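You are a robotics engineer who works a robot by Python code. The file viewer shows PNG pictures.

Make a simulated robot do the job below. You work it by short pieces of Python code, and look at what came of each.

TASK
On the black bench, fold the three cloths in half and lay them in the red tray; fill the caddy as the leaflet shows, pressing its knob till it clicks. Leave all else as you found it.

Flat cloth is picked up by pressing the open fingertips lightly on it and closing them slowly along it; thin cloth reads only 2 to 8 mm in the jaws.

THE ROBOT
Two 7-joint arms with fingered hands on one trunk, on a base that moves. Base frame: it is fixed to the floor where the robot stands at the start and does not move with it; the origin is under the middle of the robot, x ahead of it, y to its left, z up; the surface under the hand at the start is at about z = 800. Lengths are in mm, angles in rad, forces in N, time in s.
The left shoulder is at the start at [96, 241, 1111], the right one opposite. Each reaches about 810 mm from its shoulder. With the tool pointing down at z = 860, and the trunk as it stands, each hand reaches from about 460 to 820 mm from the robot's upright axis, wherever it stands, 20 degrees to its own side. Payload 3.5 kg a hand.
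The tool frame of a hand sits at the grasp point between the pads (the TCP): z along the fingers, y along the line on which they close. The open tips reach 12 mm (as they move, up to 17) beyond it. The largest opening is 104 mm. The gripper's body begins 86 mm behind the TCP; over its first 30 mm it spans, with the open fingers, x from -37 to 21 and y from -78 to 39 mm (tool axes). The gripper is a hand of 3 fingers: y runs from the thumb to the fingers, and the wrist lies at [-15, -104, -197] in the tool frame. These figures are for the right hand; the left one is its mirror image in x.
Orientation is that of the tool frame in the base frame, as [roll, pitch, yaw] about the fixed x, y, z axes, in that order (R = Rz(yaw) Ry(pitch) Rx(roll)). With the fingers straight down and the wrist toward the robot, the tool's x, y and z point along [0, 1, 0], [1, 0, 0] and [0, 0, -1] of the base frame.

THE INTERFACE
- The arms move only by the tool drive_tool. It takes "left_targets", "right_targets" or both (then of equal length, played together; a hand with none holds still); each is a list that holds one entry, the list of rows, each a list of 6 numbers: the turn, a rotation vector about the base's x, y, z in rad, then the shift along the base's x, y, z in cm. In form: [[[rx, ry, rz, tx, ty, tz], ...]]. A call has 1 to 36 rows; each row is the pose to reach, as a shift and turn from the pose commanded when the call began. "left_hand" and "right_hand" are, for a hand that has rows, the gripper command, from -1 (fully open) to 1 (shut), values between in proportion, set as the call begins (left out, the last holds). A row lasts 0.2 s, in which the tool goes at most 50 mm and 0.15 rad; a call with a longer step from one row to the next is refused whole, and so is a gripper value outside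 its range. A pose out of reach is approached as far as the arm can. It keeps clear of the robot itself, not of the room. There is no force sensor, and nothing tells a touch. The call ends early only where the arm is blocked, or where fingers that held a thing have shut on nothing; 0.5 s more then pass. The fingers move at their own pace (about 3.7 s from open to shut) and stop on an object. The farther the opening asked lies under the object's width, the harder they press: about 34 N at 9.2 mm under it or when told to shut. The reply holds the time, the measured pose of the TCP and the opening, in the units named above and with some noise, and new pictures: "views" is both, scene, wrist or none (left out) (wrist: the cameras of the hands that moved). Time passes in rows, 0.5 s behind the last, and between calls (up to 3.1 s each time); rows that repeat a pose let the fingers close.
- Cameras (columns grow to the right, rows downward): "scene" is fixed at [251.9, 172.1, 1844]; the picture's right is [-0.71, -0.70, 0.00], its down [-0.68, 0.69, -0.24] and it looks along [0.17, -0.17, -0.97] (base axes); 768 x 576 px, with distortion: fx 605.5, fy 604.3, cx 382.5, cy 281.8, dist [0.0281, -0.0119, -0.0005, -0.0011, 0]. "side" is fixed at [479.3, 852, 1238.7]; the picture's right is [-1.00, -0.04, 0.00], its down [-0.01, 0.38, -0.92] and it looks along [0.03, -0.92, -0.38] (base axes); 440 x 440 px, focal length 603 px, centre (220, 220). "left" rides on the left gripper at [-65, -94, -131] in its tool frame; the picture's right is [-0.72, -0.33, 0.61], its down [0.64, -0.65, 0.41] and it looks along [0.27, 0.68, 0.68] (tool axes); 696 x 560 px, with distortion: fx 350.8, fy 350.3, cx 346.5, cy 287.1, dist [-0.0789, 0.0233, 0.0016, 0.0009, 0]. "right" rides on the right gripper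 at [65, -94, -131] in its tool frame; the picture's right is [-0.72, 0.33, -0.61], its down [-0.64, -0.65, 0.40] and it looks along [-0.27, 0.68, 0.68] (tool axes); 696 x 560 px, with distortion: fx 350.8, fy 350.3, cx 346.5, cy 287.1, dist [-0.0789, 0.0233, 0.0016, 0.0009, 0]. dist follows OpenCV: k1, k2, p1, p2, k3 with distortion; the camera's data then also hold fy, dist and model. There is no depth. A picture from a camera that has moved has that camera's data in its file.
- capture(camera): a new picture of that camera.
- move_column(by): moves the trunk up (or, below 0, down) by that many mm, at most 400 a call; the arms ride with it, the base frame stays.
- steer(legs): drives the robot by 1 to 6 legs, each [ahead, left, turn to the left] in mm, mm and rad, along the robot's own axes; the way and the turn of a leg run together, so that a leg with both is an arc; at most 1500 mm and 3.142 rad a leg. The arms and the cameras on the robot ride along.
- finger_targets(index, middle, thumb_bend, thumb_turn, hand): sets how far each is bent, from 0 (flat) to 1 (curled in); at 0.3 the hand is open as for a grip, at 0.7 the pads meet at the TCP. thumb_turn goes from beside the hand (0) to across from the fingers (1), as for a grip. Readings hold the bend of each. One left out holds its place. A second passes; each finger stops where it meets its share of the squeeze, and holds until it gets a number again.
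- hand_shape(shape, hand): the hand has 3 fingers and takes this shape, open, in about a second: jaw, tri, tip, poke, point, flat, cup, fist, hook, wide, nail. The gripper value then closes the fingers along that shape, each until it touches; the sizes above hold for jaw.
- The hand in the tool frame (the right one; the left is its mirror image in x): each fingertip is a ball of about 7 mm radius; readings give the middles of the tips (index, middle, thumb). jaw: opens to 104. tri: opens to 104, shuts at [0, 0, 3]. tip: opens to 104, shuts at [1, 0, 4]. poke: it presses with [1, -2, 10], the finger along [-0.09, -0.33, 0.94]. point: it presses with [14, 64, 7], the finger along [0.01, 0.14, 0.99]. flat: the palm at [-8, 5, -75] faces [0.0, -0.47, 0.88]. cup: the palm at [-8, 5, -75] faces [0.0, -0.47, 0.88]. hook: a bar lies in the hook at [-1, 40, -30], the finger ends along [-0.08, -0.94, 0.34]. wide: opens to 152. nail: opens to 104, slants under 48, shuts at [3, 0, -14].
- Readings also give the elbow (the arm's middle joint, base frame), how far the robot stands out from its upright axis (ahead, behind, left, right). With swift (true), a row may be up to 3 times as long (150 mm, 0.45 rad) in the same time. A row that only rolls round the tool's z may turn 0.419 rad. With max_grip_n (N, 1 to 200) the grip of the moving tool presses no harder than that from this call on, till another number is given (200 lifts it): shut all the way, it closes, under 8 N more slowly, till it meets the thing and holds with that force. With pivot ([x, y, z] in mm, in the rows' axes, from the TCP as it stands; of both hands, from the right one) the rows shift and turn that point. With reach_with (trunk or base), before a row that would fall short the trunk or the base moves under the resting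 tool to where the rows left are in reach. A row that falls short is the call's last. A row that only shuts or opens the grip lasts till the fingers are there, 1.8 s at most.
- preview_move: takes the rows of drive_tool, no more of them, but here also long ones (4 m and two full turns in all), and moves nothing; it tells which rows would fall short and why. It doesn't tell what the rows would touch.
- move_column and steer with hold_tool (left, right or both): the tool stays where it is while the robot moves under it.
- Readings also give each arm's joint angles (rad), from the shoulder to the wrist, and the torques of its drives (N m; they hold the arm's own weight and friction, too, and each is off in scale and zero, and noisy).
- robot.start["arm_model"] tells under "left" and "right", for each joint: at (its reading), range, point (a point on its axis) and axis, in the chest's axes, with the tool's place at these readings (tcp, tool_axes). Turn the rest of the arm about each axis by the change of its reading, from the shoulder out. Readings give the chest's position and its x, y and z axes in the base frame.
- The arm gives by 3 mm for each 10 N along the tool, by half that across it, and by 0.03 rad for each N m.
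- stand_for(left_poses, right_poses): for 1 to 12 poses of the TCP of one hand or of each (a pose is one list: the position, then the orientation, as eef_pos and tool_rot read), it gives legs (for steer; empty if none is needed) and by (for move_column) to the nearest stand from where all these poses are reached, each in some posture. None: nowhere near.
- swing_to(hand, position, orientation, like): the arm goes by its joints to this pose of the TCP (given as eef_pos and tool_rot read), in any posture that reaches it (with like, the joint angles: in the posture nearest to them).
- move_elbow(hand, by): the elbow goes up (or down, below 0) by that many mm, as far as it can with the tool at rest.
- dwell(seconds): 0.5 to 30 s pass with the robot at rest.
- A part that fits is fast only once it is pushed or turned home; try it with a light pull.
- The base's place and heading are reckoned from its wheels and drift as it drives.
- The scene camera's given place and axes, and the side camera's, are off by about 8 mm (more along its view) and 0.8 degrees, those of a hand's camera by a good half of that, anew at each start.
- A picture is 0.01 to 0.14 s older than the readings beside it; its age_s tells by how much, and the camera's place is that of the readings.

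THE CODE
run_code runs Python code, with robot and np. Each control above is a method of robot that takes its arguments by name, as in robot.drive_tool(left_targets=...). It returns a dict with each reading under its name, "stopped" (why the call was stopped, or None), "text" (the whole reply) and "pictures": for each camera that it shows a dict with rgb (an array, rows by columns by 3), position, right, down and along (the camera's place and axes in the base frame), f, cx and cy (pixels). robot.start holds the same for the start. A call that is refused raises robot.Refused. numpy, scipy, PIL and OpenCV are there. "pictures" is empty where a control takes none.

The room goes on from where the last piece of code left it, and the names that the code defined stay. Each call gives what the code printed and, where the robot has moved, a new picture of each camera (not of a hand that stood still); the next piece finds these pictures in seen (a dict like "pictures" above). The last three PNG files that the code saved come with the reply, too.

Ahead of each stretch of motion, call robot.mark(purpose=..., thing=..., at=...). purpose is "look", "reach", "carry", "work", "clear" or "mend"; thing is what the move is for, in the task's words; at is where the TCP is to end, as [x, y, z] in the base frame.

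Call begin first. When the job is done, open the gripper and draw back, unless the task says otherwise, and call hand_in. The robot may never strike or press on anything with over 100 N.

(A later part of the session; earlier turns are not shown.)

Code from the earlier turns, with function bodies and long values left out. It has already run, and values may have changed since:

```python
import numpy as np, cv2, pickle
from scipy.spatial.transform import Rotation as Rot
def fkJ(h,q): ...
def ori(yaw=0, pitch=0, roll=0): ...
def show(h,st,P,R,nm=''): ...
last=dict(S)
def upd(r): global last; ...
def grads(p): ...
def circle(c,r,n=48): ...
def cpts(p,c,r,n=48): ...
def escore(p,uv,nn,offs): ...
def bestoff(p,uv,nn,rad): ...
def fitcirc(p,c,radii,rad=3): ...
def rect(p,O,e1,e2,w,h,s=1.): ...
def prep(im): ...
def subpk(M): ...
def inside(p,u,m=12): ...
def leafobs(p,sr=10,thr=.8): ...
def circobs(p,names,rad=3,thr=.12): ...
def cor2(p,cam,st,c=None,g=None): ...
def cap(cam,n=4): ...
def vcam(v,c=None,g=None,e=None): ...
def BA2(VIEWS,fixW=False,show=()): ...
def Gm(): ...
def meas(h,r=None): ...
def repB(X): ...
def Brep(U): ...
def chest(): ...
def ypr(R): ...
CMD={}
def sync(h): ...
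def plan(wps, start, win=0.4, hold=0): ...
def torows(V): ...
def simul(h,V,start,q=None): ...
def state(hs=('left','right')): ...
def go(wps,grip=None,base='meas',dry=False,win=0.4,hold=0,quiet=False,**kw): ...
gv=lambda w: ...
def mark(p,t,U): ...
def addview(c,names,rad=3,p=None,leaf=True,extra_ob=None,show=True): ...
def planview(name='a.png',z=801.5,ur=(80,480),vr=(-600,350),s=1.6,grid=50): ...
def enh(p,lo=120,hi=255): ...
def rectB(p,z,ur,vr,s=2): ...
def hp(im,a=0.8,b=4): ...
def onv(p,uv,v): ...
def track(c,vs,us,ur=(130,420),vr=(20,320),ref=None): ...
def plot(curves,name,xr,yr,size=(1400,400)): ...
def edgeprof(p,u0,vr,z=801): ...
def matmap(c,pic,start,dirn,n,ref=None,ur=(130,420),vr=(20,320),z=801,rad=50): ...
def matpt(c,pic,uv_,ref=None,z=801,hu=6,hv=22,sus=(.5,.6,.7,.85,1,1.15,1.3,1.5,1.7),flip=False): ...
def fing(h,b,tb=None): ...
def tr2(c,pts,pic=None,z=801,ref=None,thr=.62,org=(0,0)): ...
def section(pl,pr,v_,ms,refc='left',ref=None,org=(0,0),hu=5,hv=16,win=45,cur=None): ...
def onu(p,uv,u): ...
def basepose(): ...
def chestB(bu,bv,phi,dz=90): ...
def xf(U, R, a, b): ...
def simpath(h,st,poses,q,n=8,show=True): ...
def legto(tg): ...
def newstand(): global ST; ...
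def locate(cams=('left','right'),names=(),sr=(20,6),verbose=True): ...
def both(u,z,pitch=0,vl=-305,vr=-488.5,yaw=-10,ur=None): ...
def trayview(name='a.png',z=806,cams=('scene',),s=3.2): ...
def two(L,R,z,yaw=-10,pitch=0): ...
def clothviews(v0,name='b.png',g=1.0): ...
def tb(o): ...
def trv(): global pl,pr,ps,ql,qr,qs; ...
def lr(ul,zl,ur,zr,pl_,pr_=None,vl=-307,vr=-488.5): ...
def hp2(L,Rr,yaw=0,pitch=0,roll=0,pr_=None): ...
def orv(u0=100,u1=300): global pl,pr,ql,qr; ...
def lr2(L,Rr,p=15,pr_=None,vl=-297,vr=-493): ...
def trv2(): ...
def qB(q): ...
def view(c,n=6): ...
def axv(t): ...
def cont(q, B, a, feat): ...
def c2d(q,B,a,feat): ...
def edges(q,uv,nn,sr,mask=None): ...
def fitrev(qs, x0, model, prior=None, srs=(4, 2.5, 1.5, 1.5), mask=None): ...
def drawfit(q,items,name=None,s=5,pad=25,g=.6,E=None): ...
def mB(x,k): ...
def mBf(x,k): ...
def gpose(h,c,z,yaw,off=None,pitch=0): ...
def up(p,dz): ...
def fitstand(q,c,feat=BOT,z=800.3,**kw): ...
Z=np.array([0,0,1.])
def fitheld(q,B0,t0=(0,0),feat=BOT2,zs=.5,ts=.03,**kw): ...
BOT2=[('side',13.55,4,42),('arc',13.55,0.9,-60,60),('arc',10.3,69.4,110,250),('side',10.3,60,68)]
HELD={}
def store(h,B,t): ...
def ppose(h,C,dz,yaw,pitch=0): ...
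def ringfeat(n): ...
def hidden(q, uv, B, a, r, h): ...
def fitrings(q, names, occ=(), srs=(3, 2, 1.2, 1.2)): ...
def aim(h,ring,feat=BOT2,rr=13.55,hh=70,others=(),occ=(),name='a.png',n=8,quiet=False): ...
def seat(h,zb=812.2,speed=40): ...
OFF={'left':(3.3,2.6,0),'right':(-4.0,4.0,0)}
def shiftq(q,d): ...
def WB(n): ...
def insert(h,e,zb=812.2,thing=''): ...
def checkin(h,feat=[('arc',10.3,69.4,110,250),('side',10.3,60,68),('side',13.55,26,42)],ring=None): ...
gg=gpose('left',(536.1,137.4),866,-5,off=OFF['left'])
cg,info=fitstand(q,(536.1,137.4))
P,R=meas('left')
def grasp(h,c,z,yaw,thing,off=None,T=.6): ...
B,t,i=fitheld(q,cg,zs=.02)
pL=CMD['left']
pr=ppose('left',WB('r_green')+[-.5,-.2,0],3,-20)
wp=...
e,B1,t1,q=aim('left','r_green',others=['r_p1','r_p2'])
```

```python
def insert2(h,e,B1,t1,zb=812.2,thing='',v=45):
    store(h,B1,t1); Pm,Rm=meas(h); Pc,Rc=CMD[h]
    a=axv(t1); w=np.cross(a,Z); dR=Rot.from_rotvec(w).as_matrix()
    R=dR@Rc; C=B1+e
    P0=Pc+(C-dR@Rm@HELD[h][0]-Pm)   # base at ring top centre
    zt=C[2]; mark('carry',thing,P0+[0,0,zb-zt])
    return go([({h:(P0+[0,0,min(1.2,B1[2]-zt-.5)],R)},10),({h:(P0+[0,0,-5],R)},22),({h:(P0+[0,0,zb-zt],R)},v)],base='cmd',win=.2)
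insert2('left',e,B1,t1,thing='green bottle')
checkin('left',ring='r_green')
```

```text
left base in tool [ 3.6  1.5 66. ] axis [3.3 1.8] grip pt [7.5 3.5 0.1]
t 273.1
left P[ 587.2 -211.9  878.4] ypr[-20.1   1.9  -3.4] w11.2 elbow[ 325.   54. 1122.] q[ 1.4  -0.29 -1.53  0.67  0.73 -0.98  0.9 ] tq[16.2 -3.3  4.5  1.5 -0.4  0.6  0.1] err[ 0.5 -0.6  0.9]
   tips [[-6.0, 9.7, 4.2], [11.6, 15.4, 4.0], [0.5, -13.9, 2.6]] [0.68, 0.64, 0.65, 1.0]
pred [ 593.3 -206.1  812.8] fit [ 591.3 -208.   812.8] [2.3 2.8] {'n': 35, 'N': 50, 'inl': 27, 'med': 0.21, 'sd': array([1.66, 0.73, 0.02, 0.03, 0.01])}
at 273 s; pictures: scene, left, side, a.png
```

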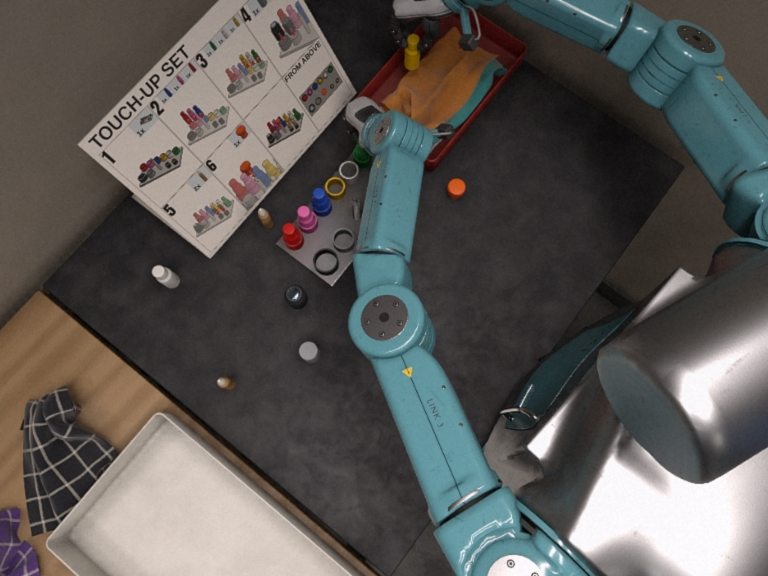

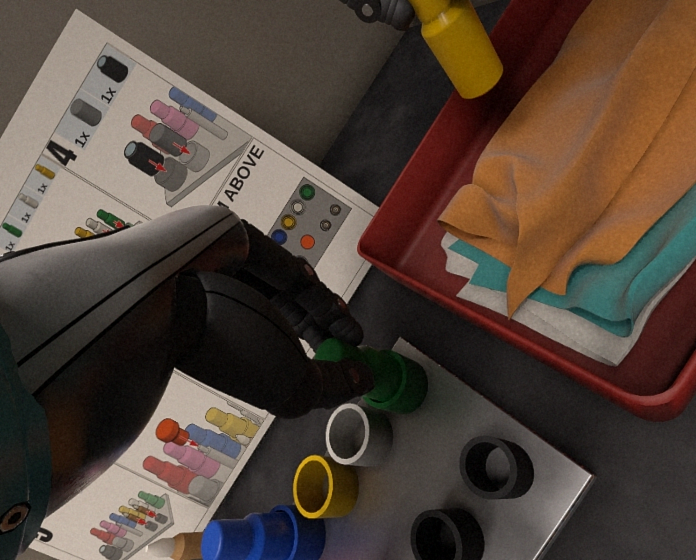

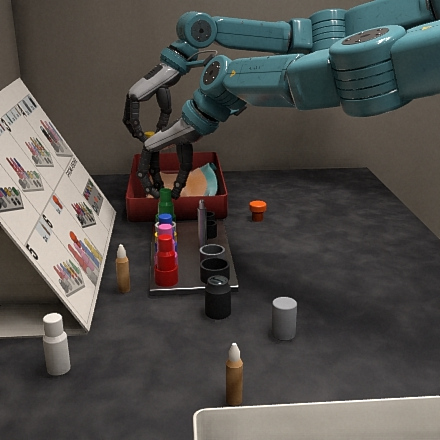

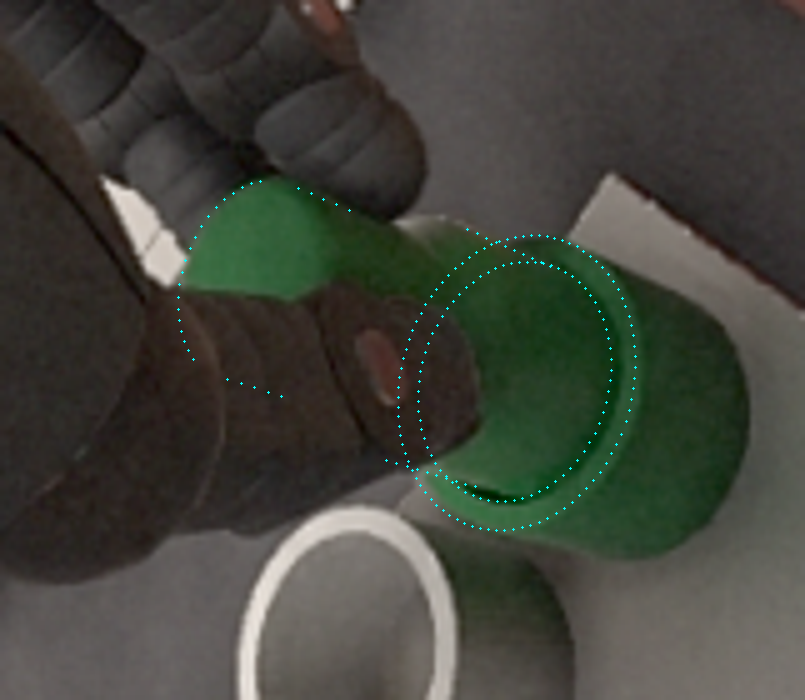

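```python
def gosafe(wp,purpose,thing,h,**kw):
    hs=sorted({k for w in wp for k in w[0]}); start={k:CMD[k] for k in hs}
    V,end=plan(wp,start,kw.get('win',.4),0); args={k+'_targets':torows(V[k]) for k in hs}
    txt=robot.preview_move(**args)['text']; ok='every row is in reach' in txt
    for k in hs:
        o=simul(k,V[k],start[k]); ev=min(x[2][1] for x in o); print(k,'ik err %.1f min elbow v %.0f'%(max(x[1] for x in o),ev))
        if k=='right' and ev<-505: ok=False
    if not ok: print('NOT RUN',txt[:500]); return None
    mark(purpose,thing,end[h][0]); return go(wp,base='cmd',**kw)
pL=CMD['left']; OFF['left']=(2.5,2.6,0)
gw=gpose('left',(716.7,183.3),866,0,off=OFF['left'])
wp=[({'left':pL},110,.5),
   ({'left':up(pL,36)},130),
   ({'left':(pL[0]+[5,45,45],pL[1])},170),
   ({'left':(np.array([665,110,920.]),gw[1])},230),
   ({'left':up(gw,40)},200),
   ({'left':up(gw,18)},130),
   ({'left':gw},50)]
if gosafe(wp,'reach','white bottle','left',grip={'left':gv(30)}):
    q=view('left',6); cw,info=fitstand(q,(716.7,183.3)); print(cw,info); P,R=meas('left'); print('white in tool',R.T@(cw-P))
    drawfit(q,[(cw,Z,BOT2)],'a.png',s=5,pad=35)
```

```text
left ik err 0.0 min elbow v 55
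t 278.3
left P[714.7 179.7 866. ] ypr[-0.2 -0.  -0.1] w27.8 elbow[ 347.  271. 1119.] q[ 1.38  0.44 -1.38  0.74  1.02 -0.81  0.53] tq[18.3  0.6  5.   1.3 -0.2  0.5  0.2] err[ 0.6 -1.1  0. ]
   tips [[-5.9, 22.2, 4.5], [11.5, 20.9, 4.5], [-0.6, -24.0, 3.7]] [0.58, 0.58, 0.6, 1.0]
[717.22 184.31 800.3 ] {'n': 63, 'N': 73, 'inl': 59, 'med': 0.07, 'sd': array([0.05, 0.04])}
white in tool [ 4.51  2.58 65.71]
at 278 s; pictures: scene, left, side, a.png
```

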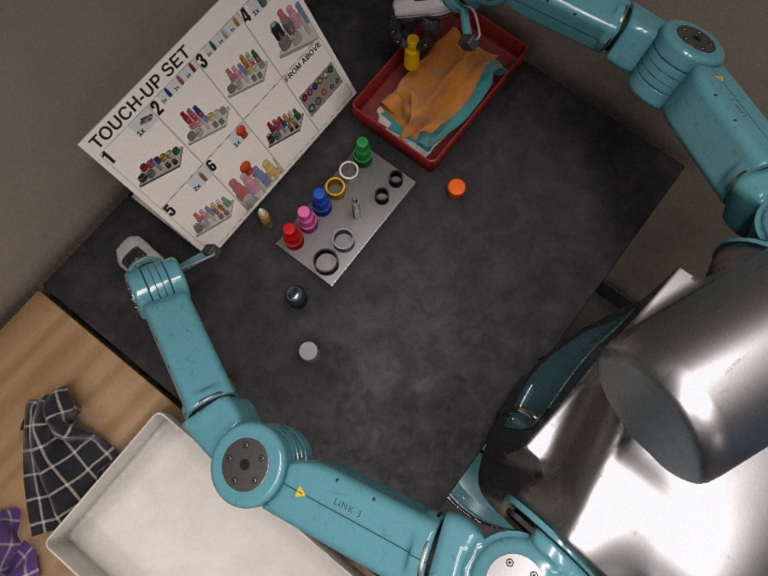

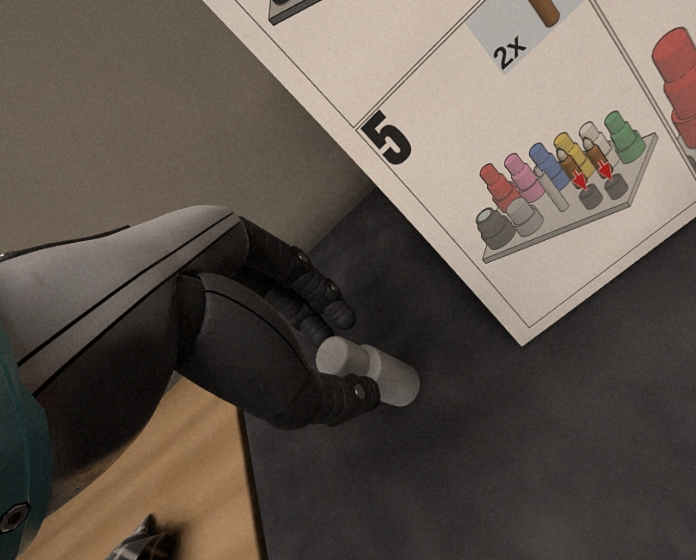

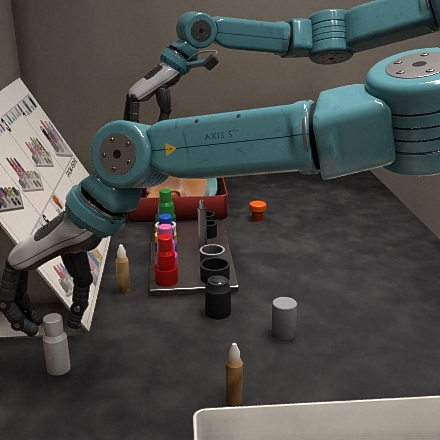

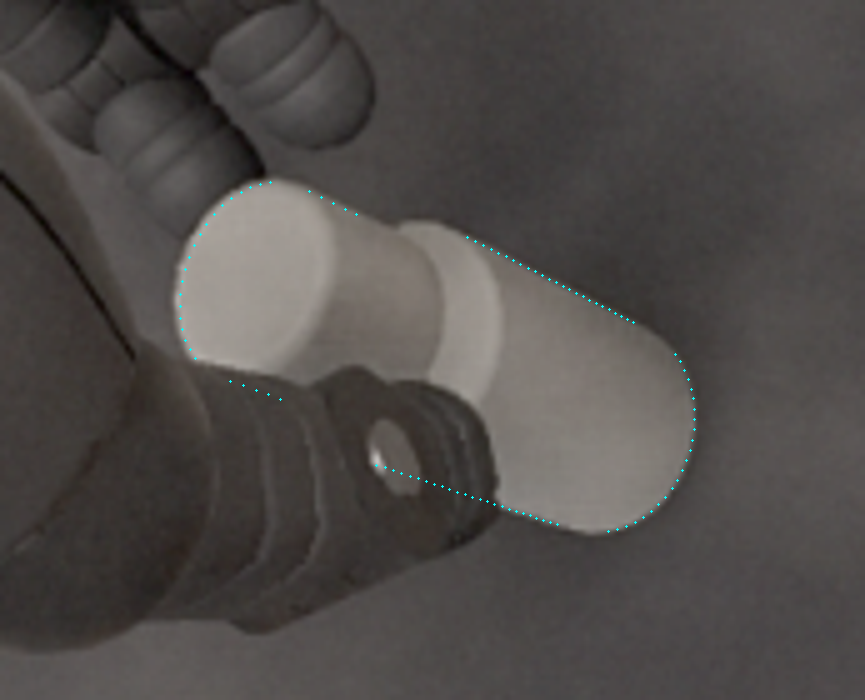

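```python
grasp('left',cw,866,0,'white bottle')
q=view('left',6); B,t,i=fitheld(q,cw,zs=.02); print(B,np.degrees(t),i); store('left',B,t)
pL=CMD['left']; pr=ppose('left',WB('r_white')+[-.8,-.3,0],3,-15)
wp=[({'left':(pL[0]+[-5,0,50],pL[1])},150),
    ({'left':(np.array([660,105,962.]),pL[1])},200),
    ({'left':(np.array([595,-110,965.]),pr[1])},220),
    ({'left':(pr[0]+[0,8,42],pr[1])},160),
    ({'left':up(pr,18)},120),
    ({'left':pr},50)]
if last['left_opening']>6 if 'left_opening' in last else True:
  if gosafe(wp,'carry','white bottle','left'):
    e,B1,t1,q=aim('left','r_white',others=['r_p1','r_p2'],occ=[(WB('r_green')*[1,1,0]+[0,0,812],Z,14.5,70)])
```

```text
t 280.4
left P[714.2 182.  866.7] ypr[-0.  -0.  -0.2] w11.5 elbow[ 346.  273. 1119.] q[ 1.38  0.45 -1.38  0.75  1.02 -0.81  0.53] tq[17.2  0.5  5.1  1.4 -0.2  0.5  0.2] err[ 0.1 -0.8  0.7]
   tips [[-6.4, 10.8, 4.6], [11.2, 13.8, 5.0], [-1.1, -15.5, 3.2]] [0.67, 0.64, 0.65, 1.0]
[715.42 184.23 800.3 ] [1.96 2.56] {'n': 94, 'N': 101, 'inl': 87, 'med': 0.12, 'sd': array([0.06, 0.06, 0.02, 0.  , 0.  ])}
left base in tool [ 2.   1.3 66.4] axis [2.7 1.9] grip pt [5.2 3.5 0.1]
left ik err 0.0 min elbow v 109
t 283.9
left P[ 588.8 -170.9  905.2] ypr[-15.    1.9  -2.8] w10.0 elbow[ 349.  107. 1131.] q[ 1.45 -0.1  -1.53  0.98  0.72 -1.13  1.06] tq[16.6 -2.6  6.2  1.3 -0.6  0.5  0.2] err[ 0.8 -1.1 -0.1]
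   tips [[-6.4, 10.8, 4.6], [10.8, 13.3, 3.9], [-0.4, -14.2, 3.3]] [0.67, 0.65, 0.66, 1.0]
left base [ 595.13 -165.85  839.06] tilt [-2.  -0.5] (pred diff [1.62 0.89 0.  ]) inl 79/103 med 0.17 | ring shift [-0.89 -0.64] inl 94/95 med 0.20 | others [-0.96 -0.75] inl 108/177 
  -> move [-2.52 -0.2  -2.96]
at 284 s; pictures: scene, left, side, a.png
```

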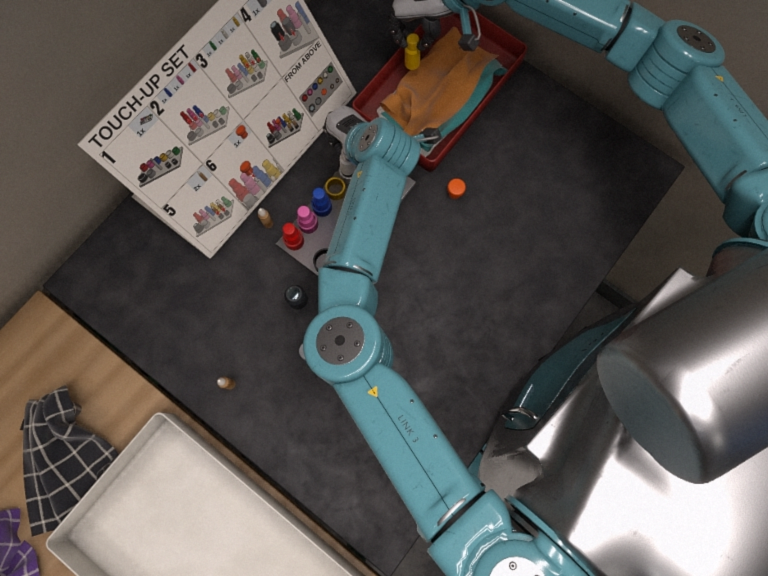

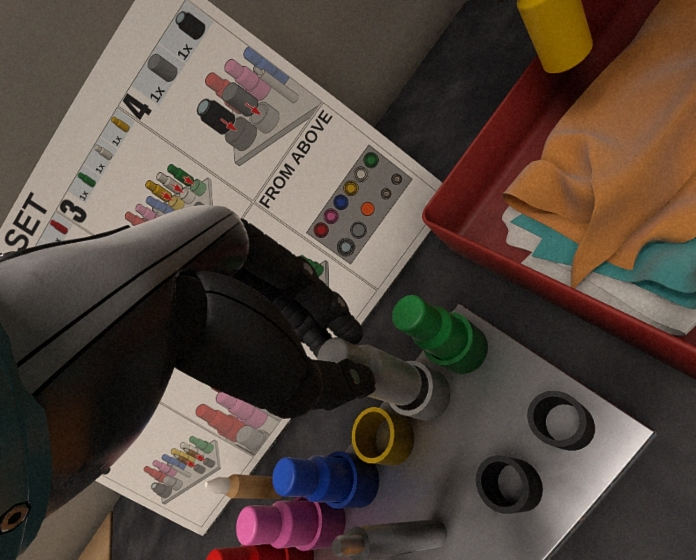

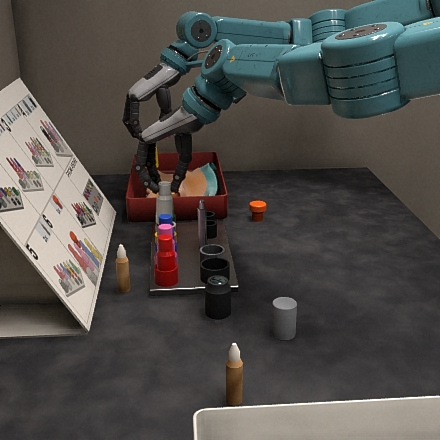

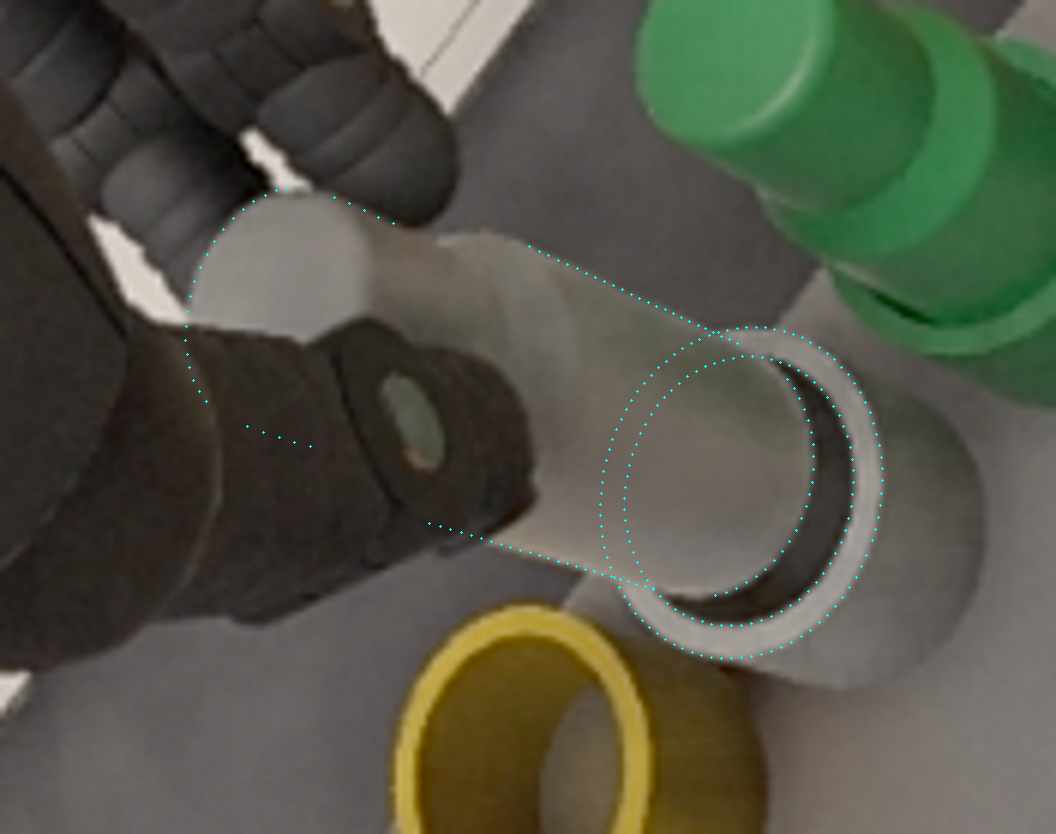

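```python
def correct(h,e,B1,t1,dz=1.5,thing='',other=None,grip=None,T=.3):
    store(h,B1,t1); Pm,Rm=meas(h); Pc,Rc=CMD[h]
    dR=Rot.from_rotvec(np.cross(axv(t1),Z)).as_matrix(); C=B1+e
    P0=Pc+(C+[0,0,dz]-dR@Rm@HELD[h][0]-Pm); mark('carry',thing,P0)
    w={h:(P0,dR@Rc)}; w.update(other or {})
    return go([(w,12,T)],base='cmd',win=.2,grip=grip)
correct('left',e,B1,t1,1.3,'white bottle')
e,B1,t1,q=aim('left','r_white',occ=[(WB('r_green')*[1,1,0]+[0,0,812],Z,14.5,70)])
```

```text
left base in tool [ 3.3  2.6 66.5] axis [1.9 0.2] grip pt [5.4 2.8 0. ]
t 284.9
left P[ 588.6 -169.9  904.4] ypr[-14.9   0.2  -1.8] w10.0 elbow[ 349.  106. 1131.] q[ 1.44 -0.1  -1.52  0.95  0.76 -1.13  1.02] tq[16.6 -2.   6.   1.6 -0.5  0.4  0.2] err[ 0.9 -0.4  0.6]
   tips [[-6.4, 10.8, 4.6], [10.8, 13.3, 3.9], [-0.4, -14.2, 3.3]] [0.67, 0.65, 0.66, 1.0]
left base [ 592.77 -165.25  838.04] tilt [ 0. -0.] (pred diff [0.07 0.21 0.  ]) inl 75/103 med 0.17 | ring shift [-0.72 -0.44] inl 76/78 med 0.17 
  -> move [ 0.01 -0.59 -1.94]
at 285 s; pictures: scene, side, a.png
```

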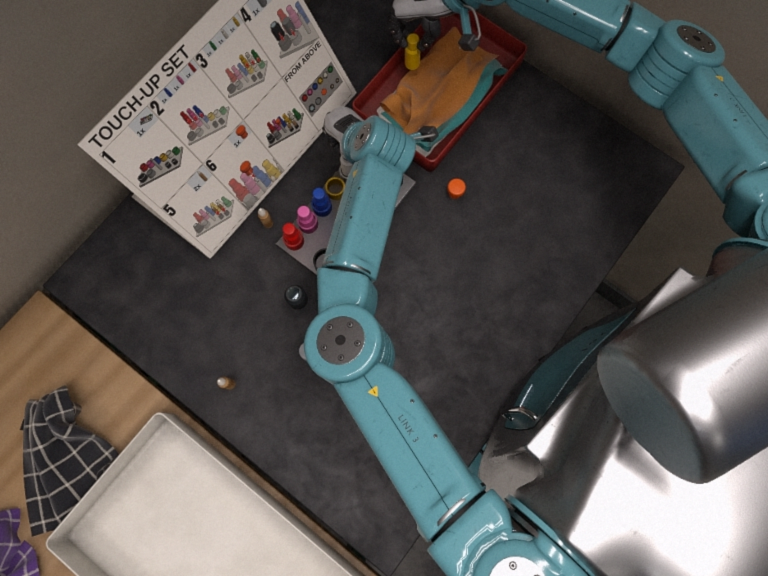

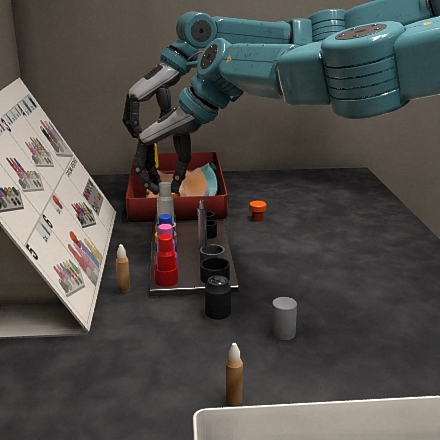

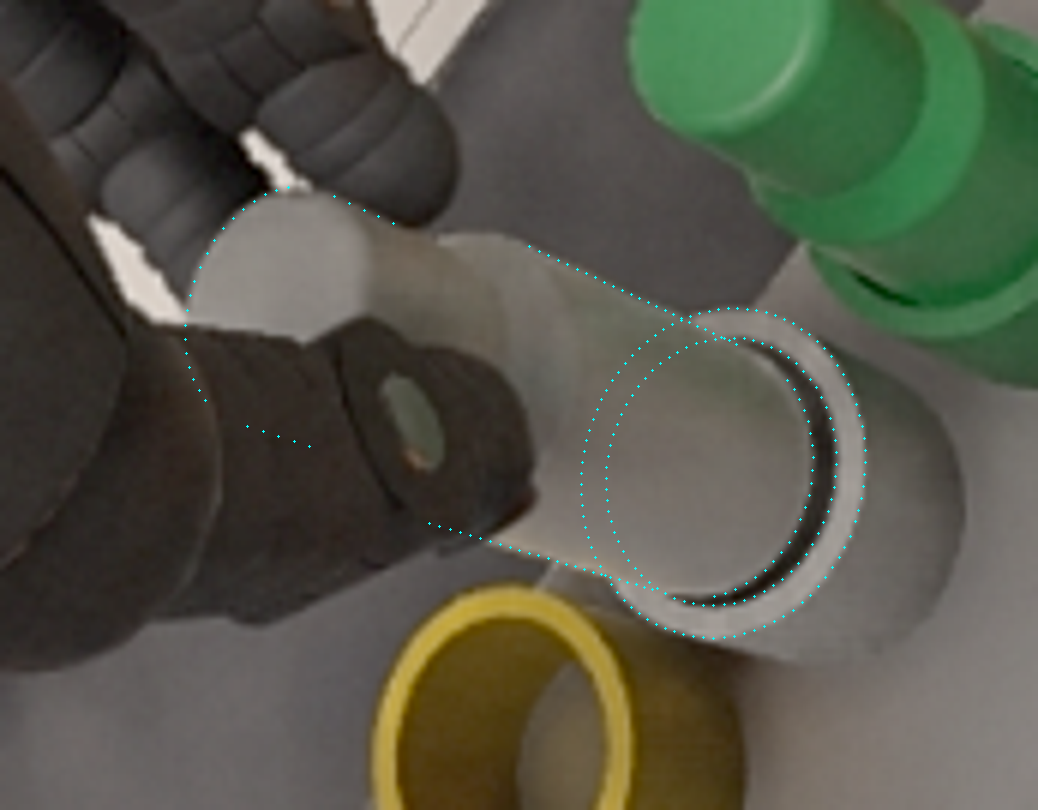

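```python
insert2('left',e*[1,.8,1],B1,t1,thing='white bottle')
checkin('left',ring='r_white')
q=view('right',8); P,R=meas('right'); B=P+R@HELD['right'][0]; a=R@HELD['right'][1]
By,ty,iy=fitheld(q,B,a[:2]/a[2],zs=.02); print(By,np.degrees(ty),iy)
ql=view('left',8)
store('right',By,ty)
drawfit(q,[(By,axv(ty),BOT2)],'b.png',s=5,pad=35)
```

```text
left base in tool [ 3.5  2.6 66.5] axis [1.8 0.2] grip pt [5.6 2.9 0. ]
t 286.1
left P[ 588.3 -170.2  878.5] ypr[-14.9   0.2  -1.9] w10.0 elbow[ 344.  100. 1118.] q[ 1.4  -0.12 -1.53  0.9   0.72 -1.08  1.02] tq[16.9 -3.   5.7  1.8 -0.4  0.4  0.2] err[ 0.5 -0.3  0.5]
   tips [[-6.4, 10.8, 4.6], [10.8, 13.3, 3.9], [-0.4, -14.2, 3.3]] [0.67, 0.65, 0.66, 1.0]
pred [ 592.5 -165.5  812.1] fit [ 592.  -166.1  812.2] [0.6 0.5] {'n': 42, 'N': 50, 'inl': 32, 'med': 0.17, 'sd': array([1.14, 0.44, 0.02, 0.02, 0.01])}
[ 622.77 -387.96  869.51] [ 3.25 -0.01] {'n': 92, 'N': 101, 'inl': 85, 'med': 0.17, 'sd': array([0.07, 0.06, 0.02, 0.  , 0.  ])}
right base in tool [-3.7  2.1 65.5] axis [-0.8  3.1] grip pt [-4.6  5.6  0.1]
at 286 s; pictures: scene, left, side, a.png, b.png
```

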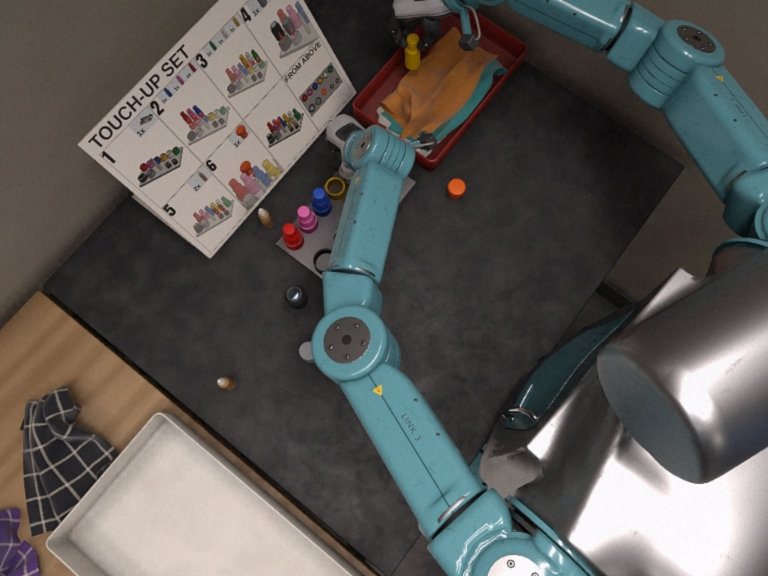

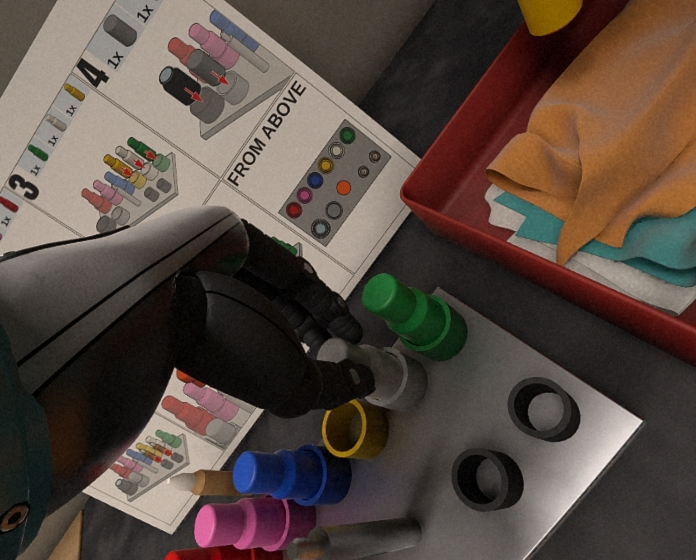

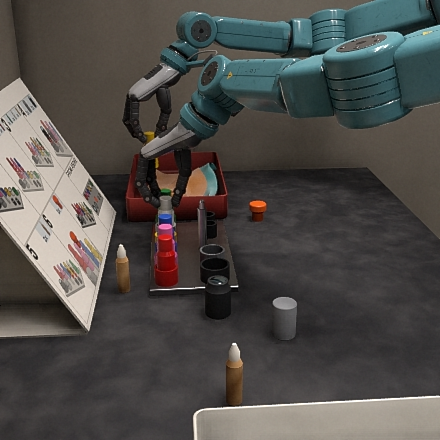

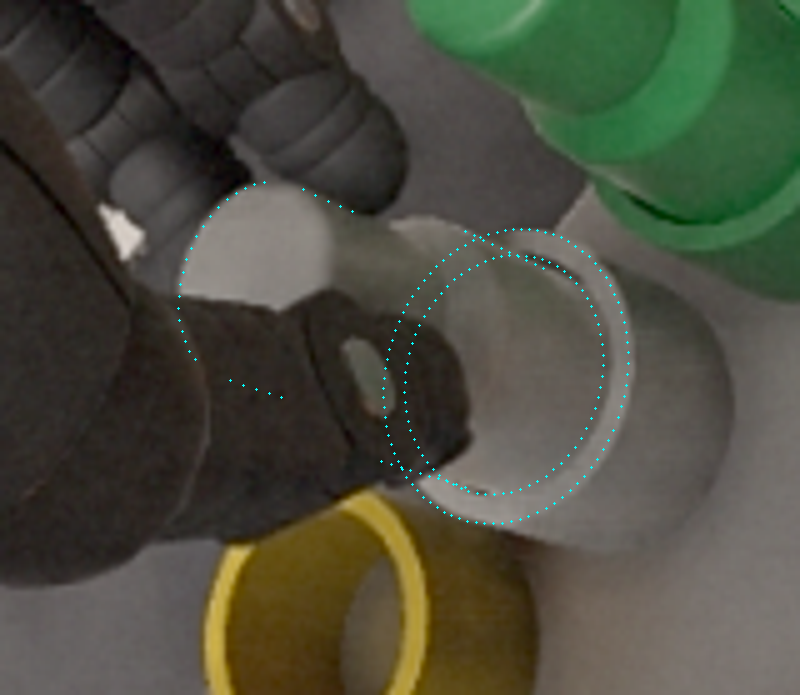

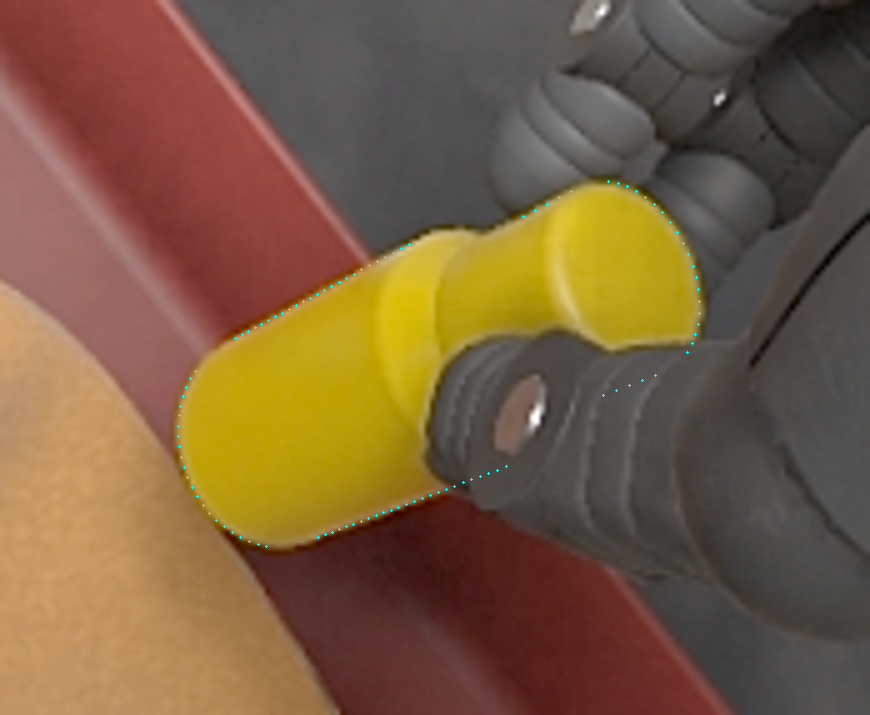

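```python
pL=CMD['left']; pR=CMD['right']
gj=gpose('left',(439.3,131.1),842,0,off=(2.5,2.0,0))
pr=ppose('right',WB('r_yellow'),3,8)
print(pr[0])
wp=[({'left':pL,'right':pR},110,.5),
   ({'left':up(pL,40),'right':up(pR,10)},130),
   ({'left':(pL[0]+[-12,45,58],pL[1]),'right':(pR[0]+[-3,20,30],pR[1])},170),
   ({'left':(np.array([490,40,930.]),gj[1]),'right':(np.array([600,-220,966.]),pr[1])},220),
   ({'left':up(gj,45),'right':(pr[0]+[0,-4,58],pr[1])},180),
   ({'left':up(gj,28),'right':up(pr,42)},100,.25),
   ({'left':up(gj,14),'right':up(pr,16)},90),
   ({'left':gj,'right':pr},45)]
JAR=[('side',15.25,3,44),('arc',15.25,0.9,-60,60),('arc',15.25,46.2,110,250)]
V,_=plan(wp,{h:CMD[h] for h in CMD}); 
for a,b in zip(V['left'],V['right']): print(np.round(pL[0]+a[3:]),np.round(pR[0]+b[3:]))
```

```text
[ 586.87 -121.64  904.32]
[ 588. -170.  878.] [ 620. -385.  935.]
[ 588. -170.  878.] [ 620. -385.  935.]
[ 588. -170.  879.] [ 620. -385.  935.]
[ 588. -170.  890.] [ 620. -385.  938.]
[ 586. -165.  910.] [ 620. -383.  945.]
[ 581. -146.  927.] [ 618. -374.  955.]
[ 569. -114.  934.] [ 616. -353.  963.]
[551. -77. 934.] [ 612. -323.  965.]
[531. -40. 933.] [ 608. -290.  966.]
[512.  -2. 932.] [ 604. -257.  966.]
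[493.  33. 928.] [ 600. -225.  966.]
[476.  64. 918.] [ 596. -194.  965.]
[459.  92. 905.] [ 592. -165.  964.]
[445. 116. 891.] [ 589. -139.  961.]
[438. 127. 878.] [ 587. -125.  953.]
[437. 129. 867.] [ 587. -122.  939.]
[437. 129. 858.] [ 587. -122.  924.]
[437. 129. 849.] [ 587. -122.  913.]
[437. 129. 844.] [ 587. -122.  907.]
[437. 129. 842.] [ 587. -122.  904.]
at 286 s; pictures: none, as the robot has not moved
```

```python
def seated(n): return (WB(n)*[1,1,0]+[0,0,812],Z,14.5,70)
if gosafe(wp,'carry','yellow bottle','right',grip={'left':gv(46)}):
    e,B1,t1,q=aim('right','r_yellow',occ=[seated('r_white'),seated('r_green')],others=['r_grey','r_p1'])
    q=view('left',6); cj,info=fitstand(q,(439.3,131.1),feat=JAR); print(cj,info); P,R=meas('left'); print('jar in tool',R.T@(cj-P))
    drawfit(q,[(cj,Z,JAR)],'b.png',s=6,pad=35)
```

```text
left ik err 0.0 min elbow v 102
right ik err 0.0 min elbow v -473
t 291.8
left P[437.8 127.4 842.2] ypr[-0.  -0.  -0.1] w44.9 elbow[ 259.  404. 1108.] q[ 1.2   0.96 -1.63  2.2   0.4  -1.3   1.54] tq[ 9.7  1.   6.6  2.8 -0.5  0.2  0.1] err[ 0.5 -1.2  0.2]
   tips [[-5.5, 30.0, 4.0], [11.0, 30.5, 4.1], [-0.7, -31.2, 2.6]] [0.52, 0.52, 0.53, 1.0]
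right P[ 586.8 -122.   904.2] ypr[8.  3.  0.9] w15.1 elbow[ 288. -358. 1070.] q[ 1.2   0.24 -1.18  1.39  0.53 -1.24  0.83] tq[14.2 -0.6  4.6  2.9 -0.3  0.3  0.2] err[-0.1 -0.3 -0.1]
   tips [[5.5, 14.0, 3.2], [-12.3, 13.8, 4.1], [-0.3, -13.8, 3.6]] [0.65, 0.65, 0.65, 1.0]
right base [ 594.52 -125.62  838.98] tilt [-1.8  0.6] (pred diff [1.59 0.27 0.  ]) inl 83/103 med 0.14 | ring shift [-0.22  0.23] inl 91/92 med 0.23 | others [0.05 0.18] inl 163/237 
  -> move [-1.64  0.45 -2.88]
[439.81 131.59 800.3 ] {'n': 84, 'N': 111, 'inl': 73, 'med': 0.17, 'sd': array([0.06, 0.05])}
jar in tool [ 4.13  1.99 41.91]
at 292 s; pictures: scene, right, left, side, a.png, b.png
```

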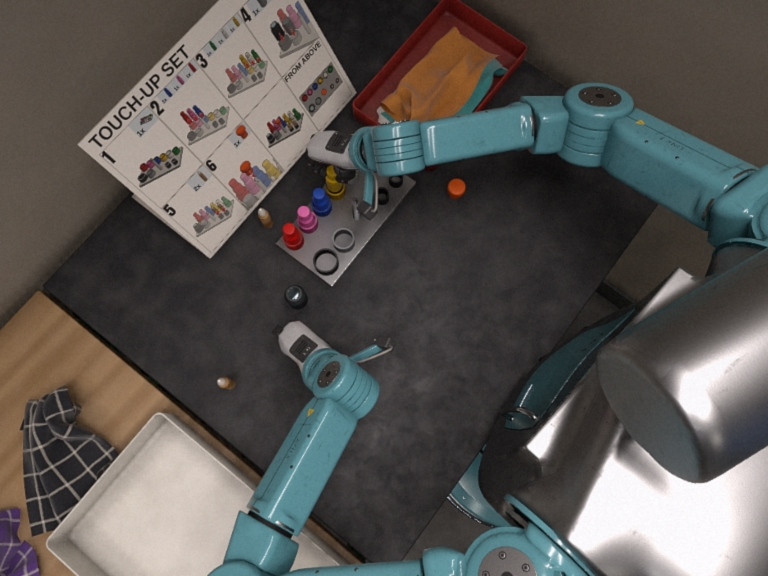

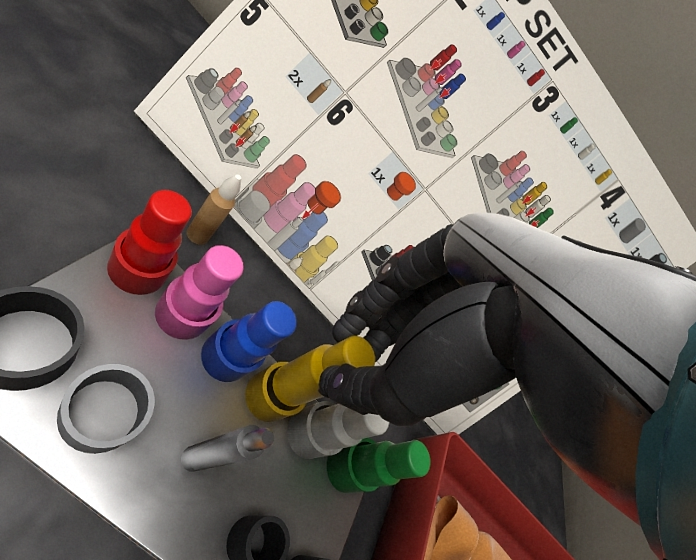

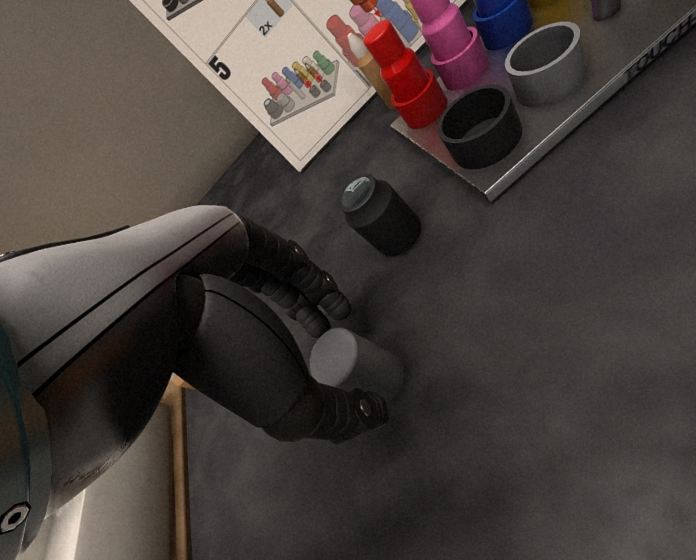

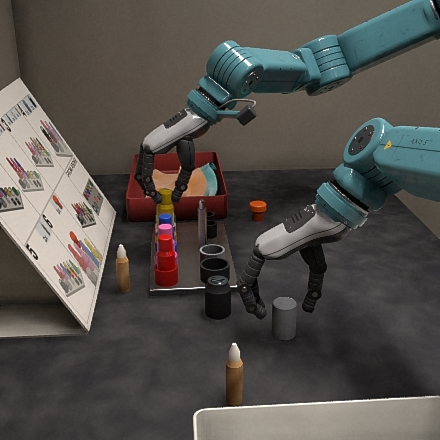

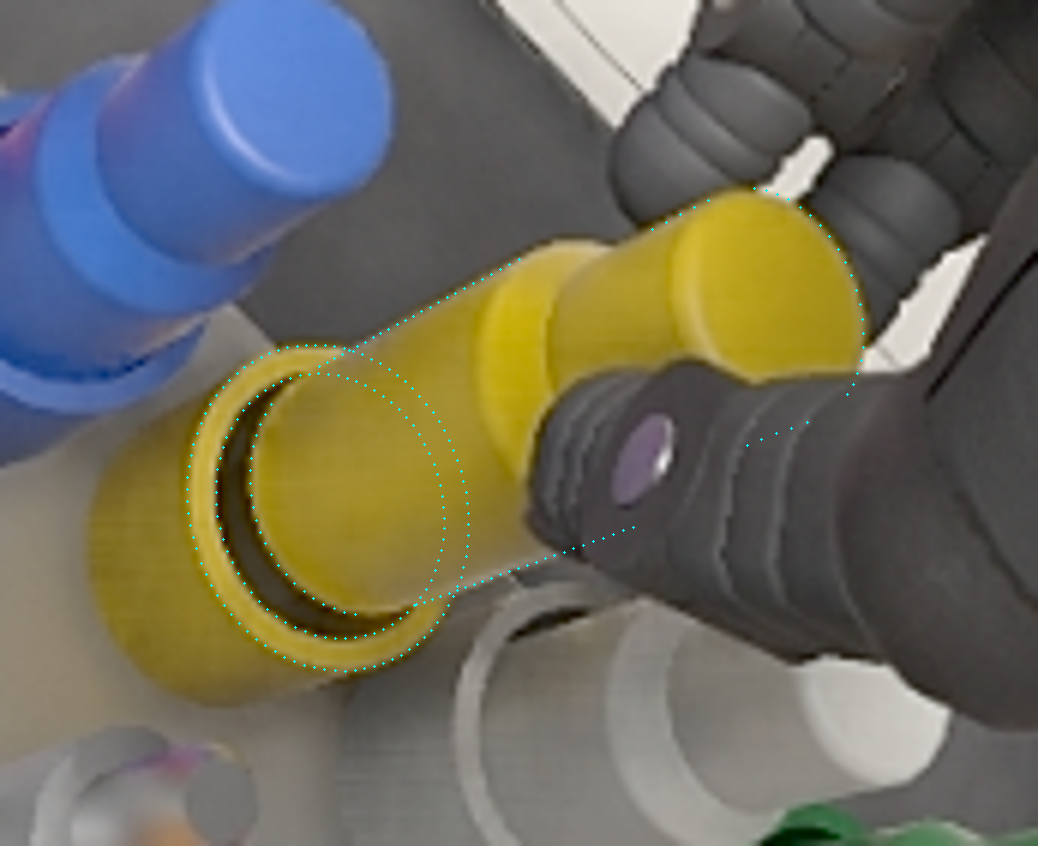

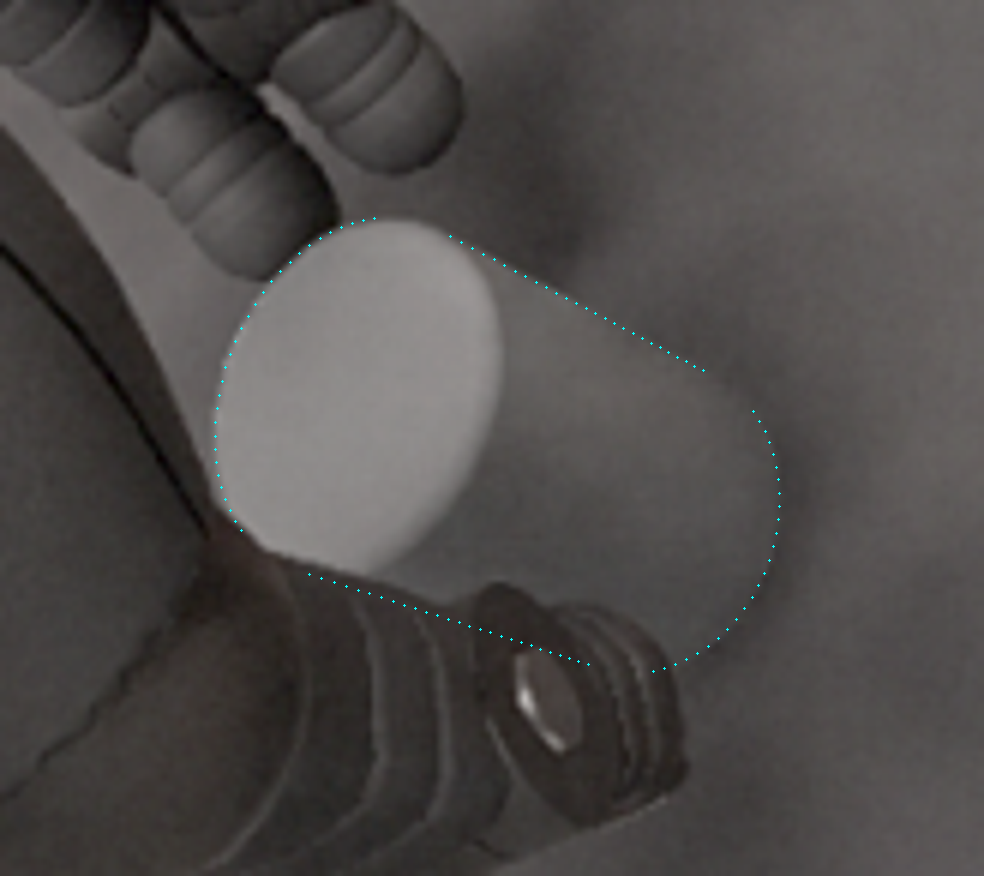

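```python
def gcorr(h,c,z,off):
    P,R=meas(h); Pc,Rc=CMD[h]; d=R@(R.T@(np.array(c)-P)*[1,1,0]-np.array(off,float)); d[2]=z-P[2]; return (Pc+d,Rc)
correct('right',e,B1,t1,1.5,'yellow bottle',other={'left':gcorr('left',cj,842,(3.2,2.0,0))},grip={'left':1},T=.7)
e,B1,t1,q=aim('right','r_yellow',occ=[seated('r_white'),seated('r_green')])
q=view('left',8); Bj,tj,ij=fitheld(q,cj,feat=JAR,zs=.02); print(Bj,np.degrees(tj),ij); store('left',Bj,tj)
drawfit(q,[(Bj,axv(tj),JAR)],'b.png',s=6,pad=35)
```

```text
right base in tool [-3.6  3.7 65.6] axis [-0.1  1.3] grip pt [-3.8  5.2  0. ]
t 293.4
left P[438.  128.7 842.3] ypr[-0.  -0.  -0.1] w24.4 elbow[ 258.  404. 1108.] q[ 1.2   0.96 -1.63  2.2   0.4  -1.3   1.54] tq[10.   1.4  6.6  2.8 -0.5  0.1  0.1] err[ 0.7 -0.9  0.5]
   tips [[-5.9, 17.7, 4.0], [10.6, 20.1, 4.2], [0.3, -20.1, 2.6]] [0.61, 0.6, 0.6, 1.0]
right P[ 586.8 -121.8  902.8] ypr[ 8.   1.6 -0. ] w14.4 elbow[ 289. -356. 1071.] q[ 1.2   0.23 -1.17  1.36  0.56 -1.24  0.81] tq[13.9 -0.2  4.6  2.4 -0.2  0.3  0.1] err[-0.4  0.1 -0.4]
   tips [[5.5, 14.0, 3.2], [-11.8, 14.7, 4.6], [-0.3, -13.8, 3.6]] [0.65, 0.64, 0.65, 1.0]
right base [ 592.22 -123.09  837.36] tilt [ 0.3 -1.6] (pred diff [-0.56  1.53  0.  ]) inl 78/103 med 0.11 | ring shift [-0.14  0.33] inl 64/66 med 0.14 
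  -> move [ 0.73 -1.98 -1.26]
[439.97 132.29 800.3 ] [1.33 0.37] {'n': 88, 'N': 111, 'inl': 72, 'med': 0.21, 'sd': array([0.11, 0.09, 0.02, 0.01, 0.  ])}
left base in tool [ 3.5  2.  42. ] axis [0.5 1.3] grip pt [3.9 3.  0. ]
at 293 s; pictures: scene, left, side, a.png, b.png
```

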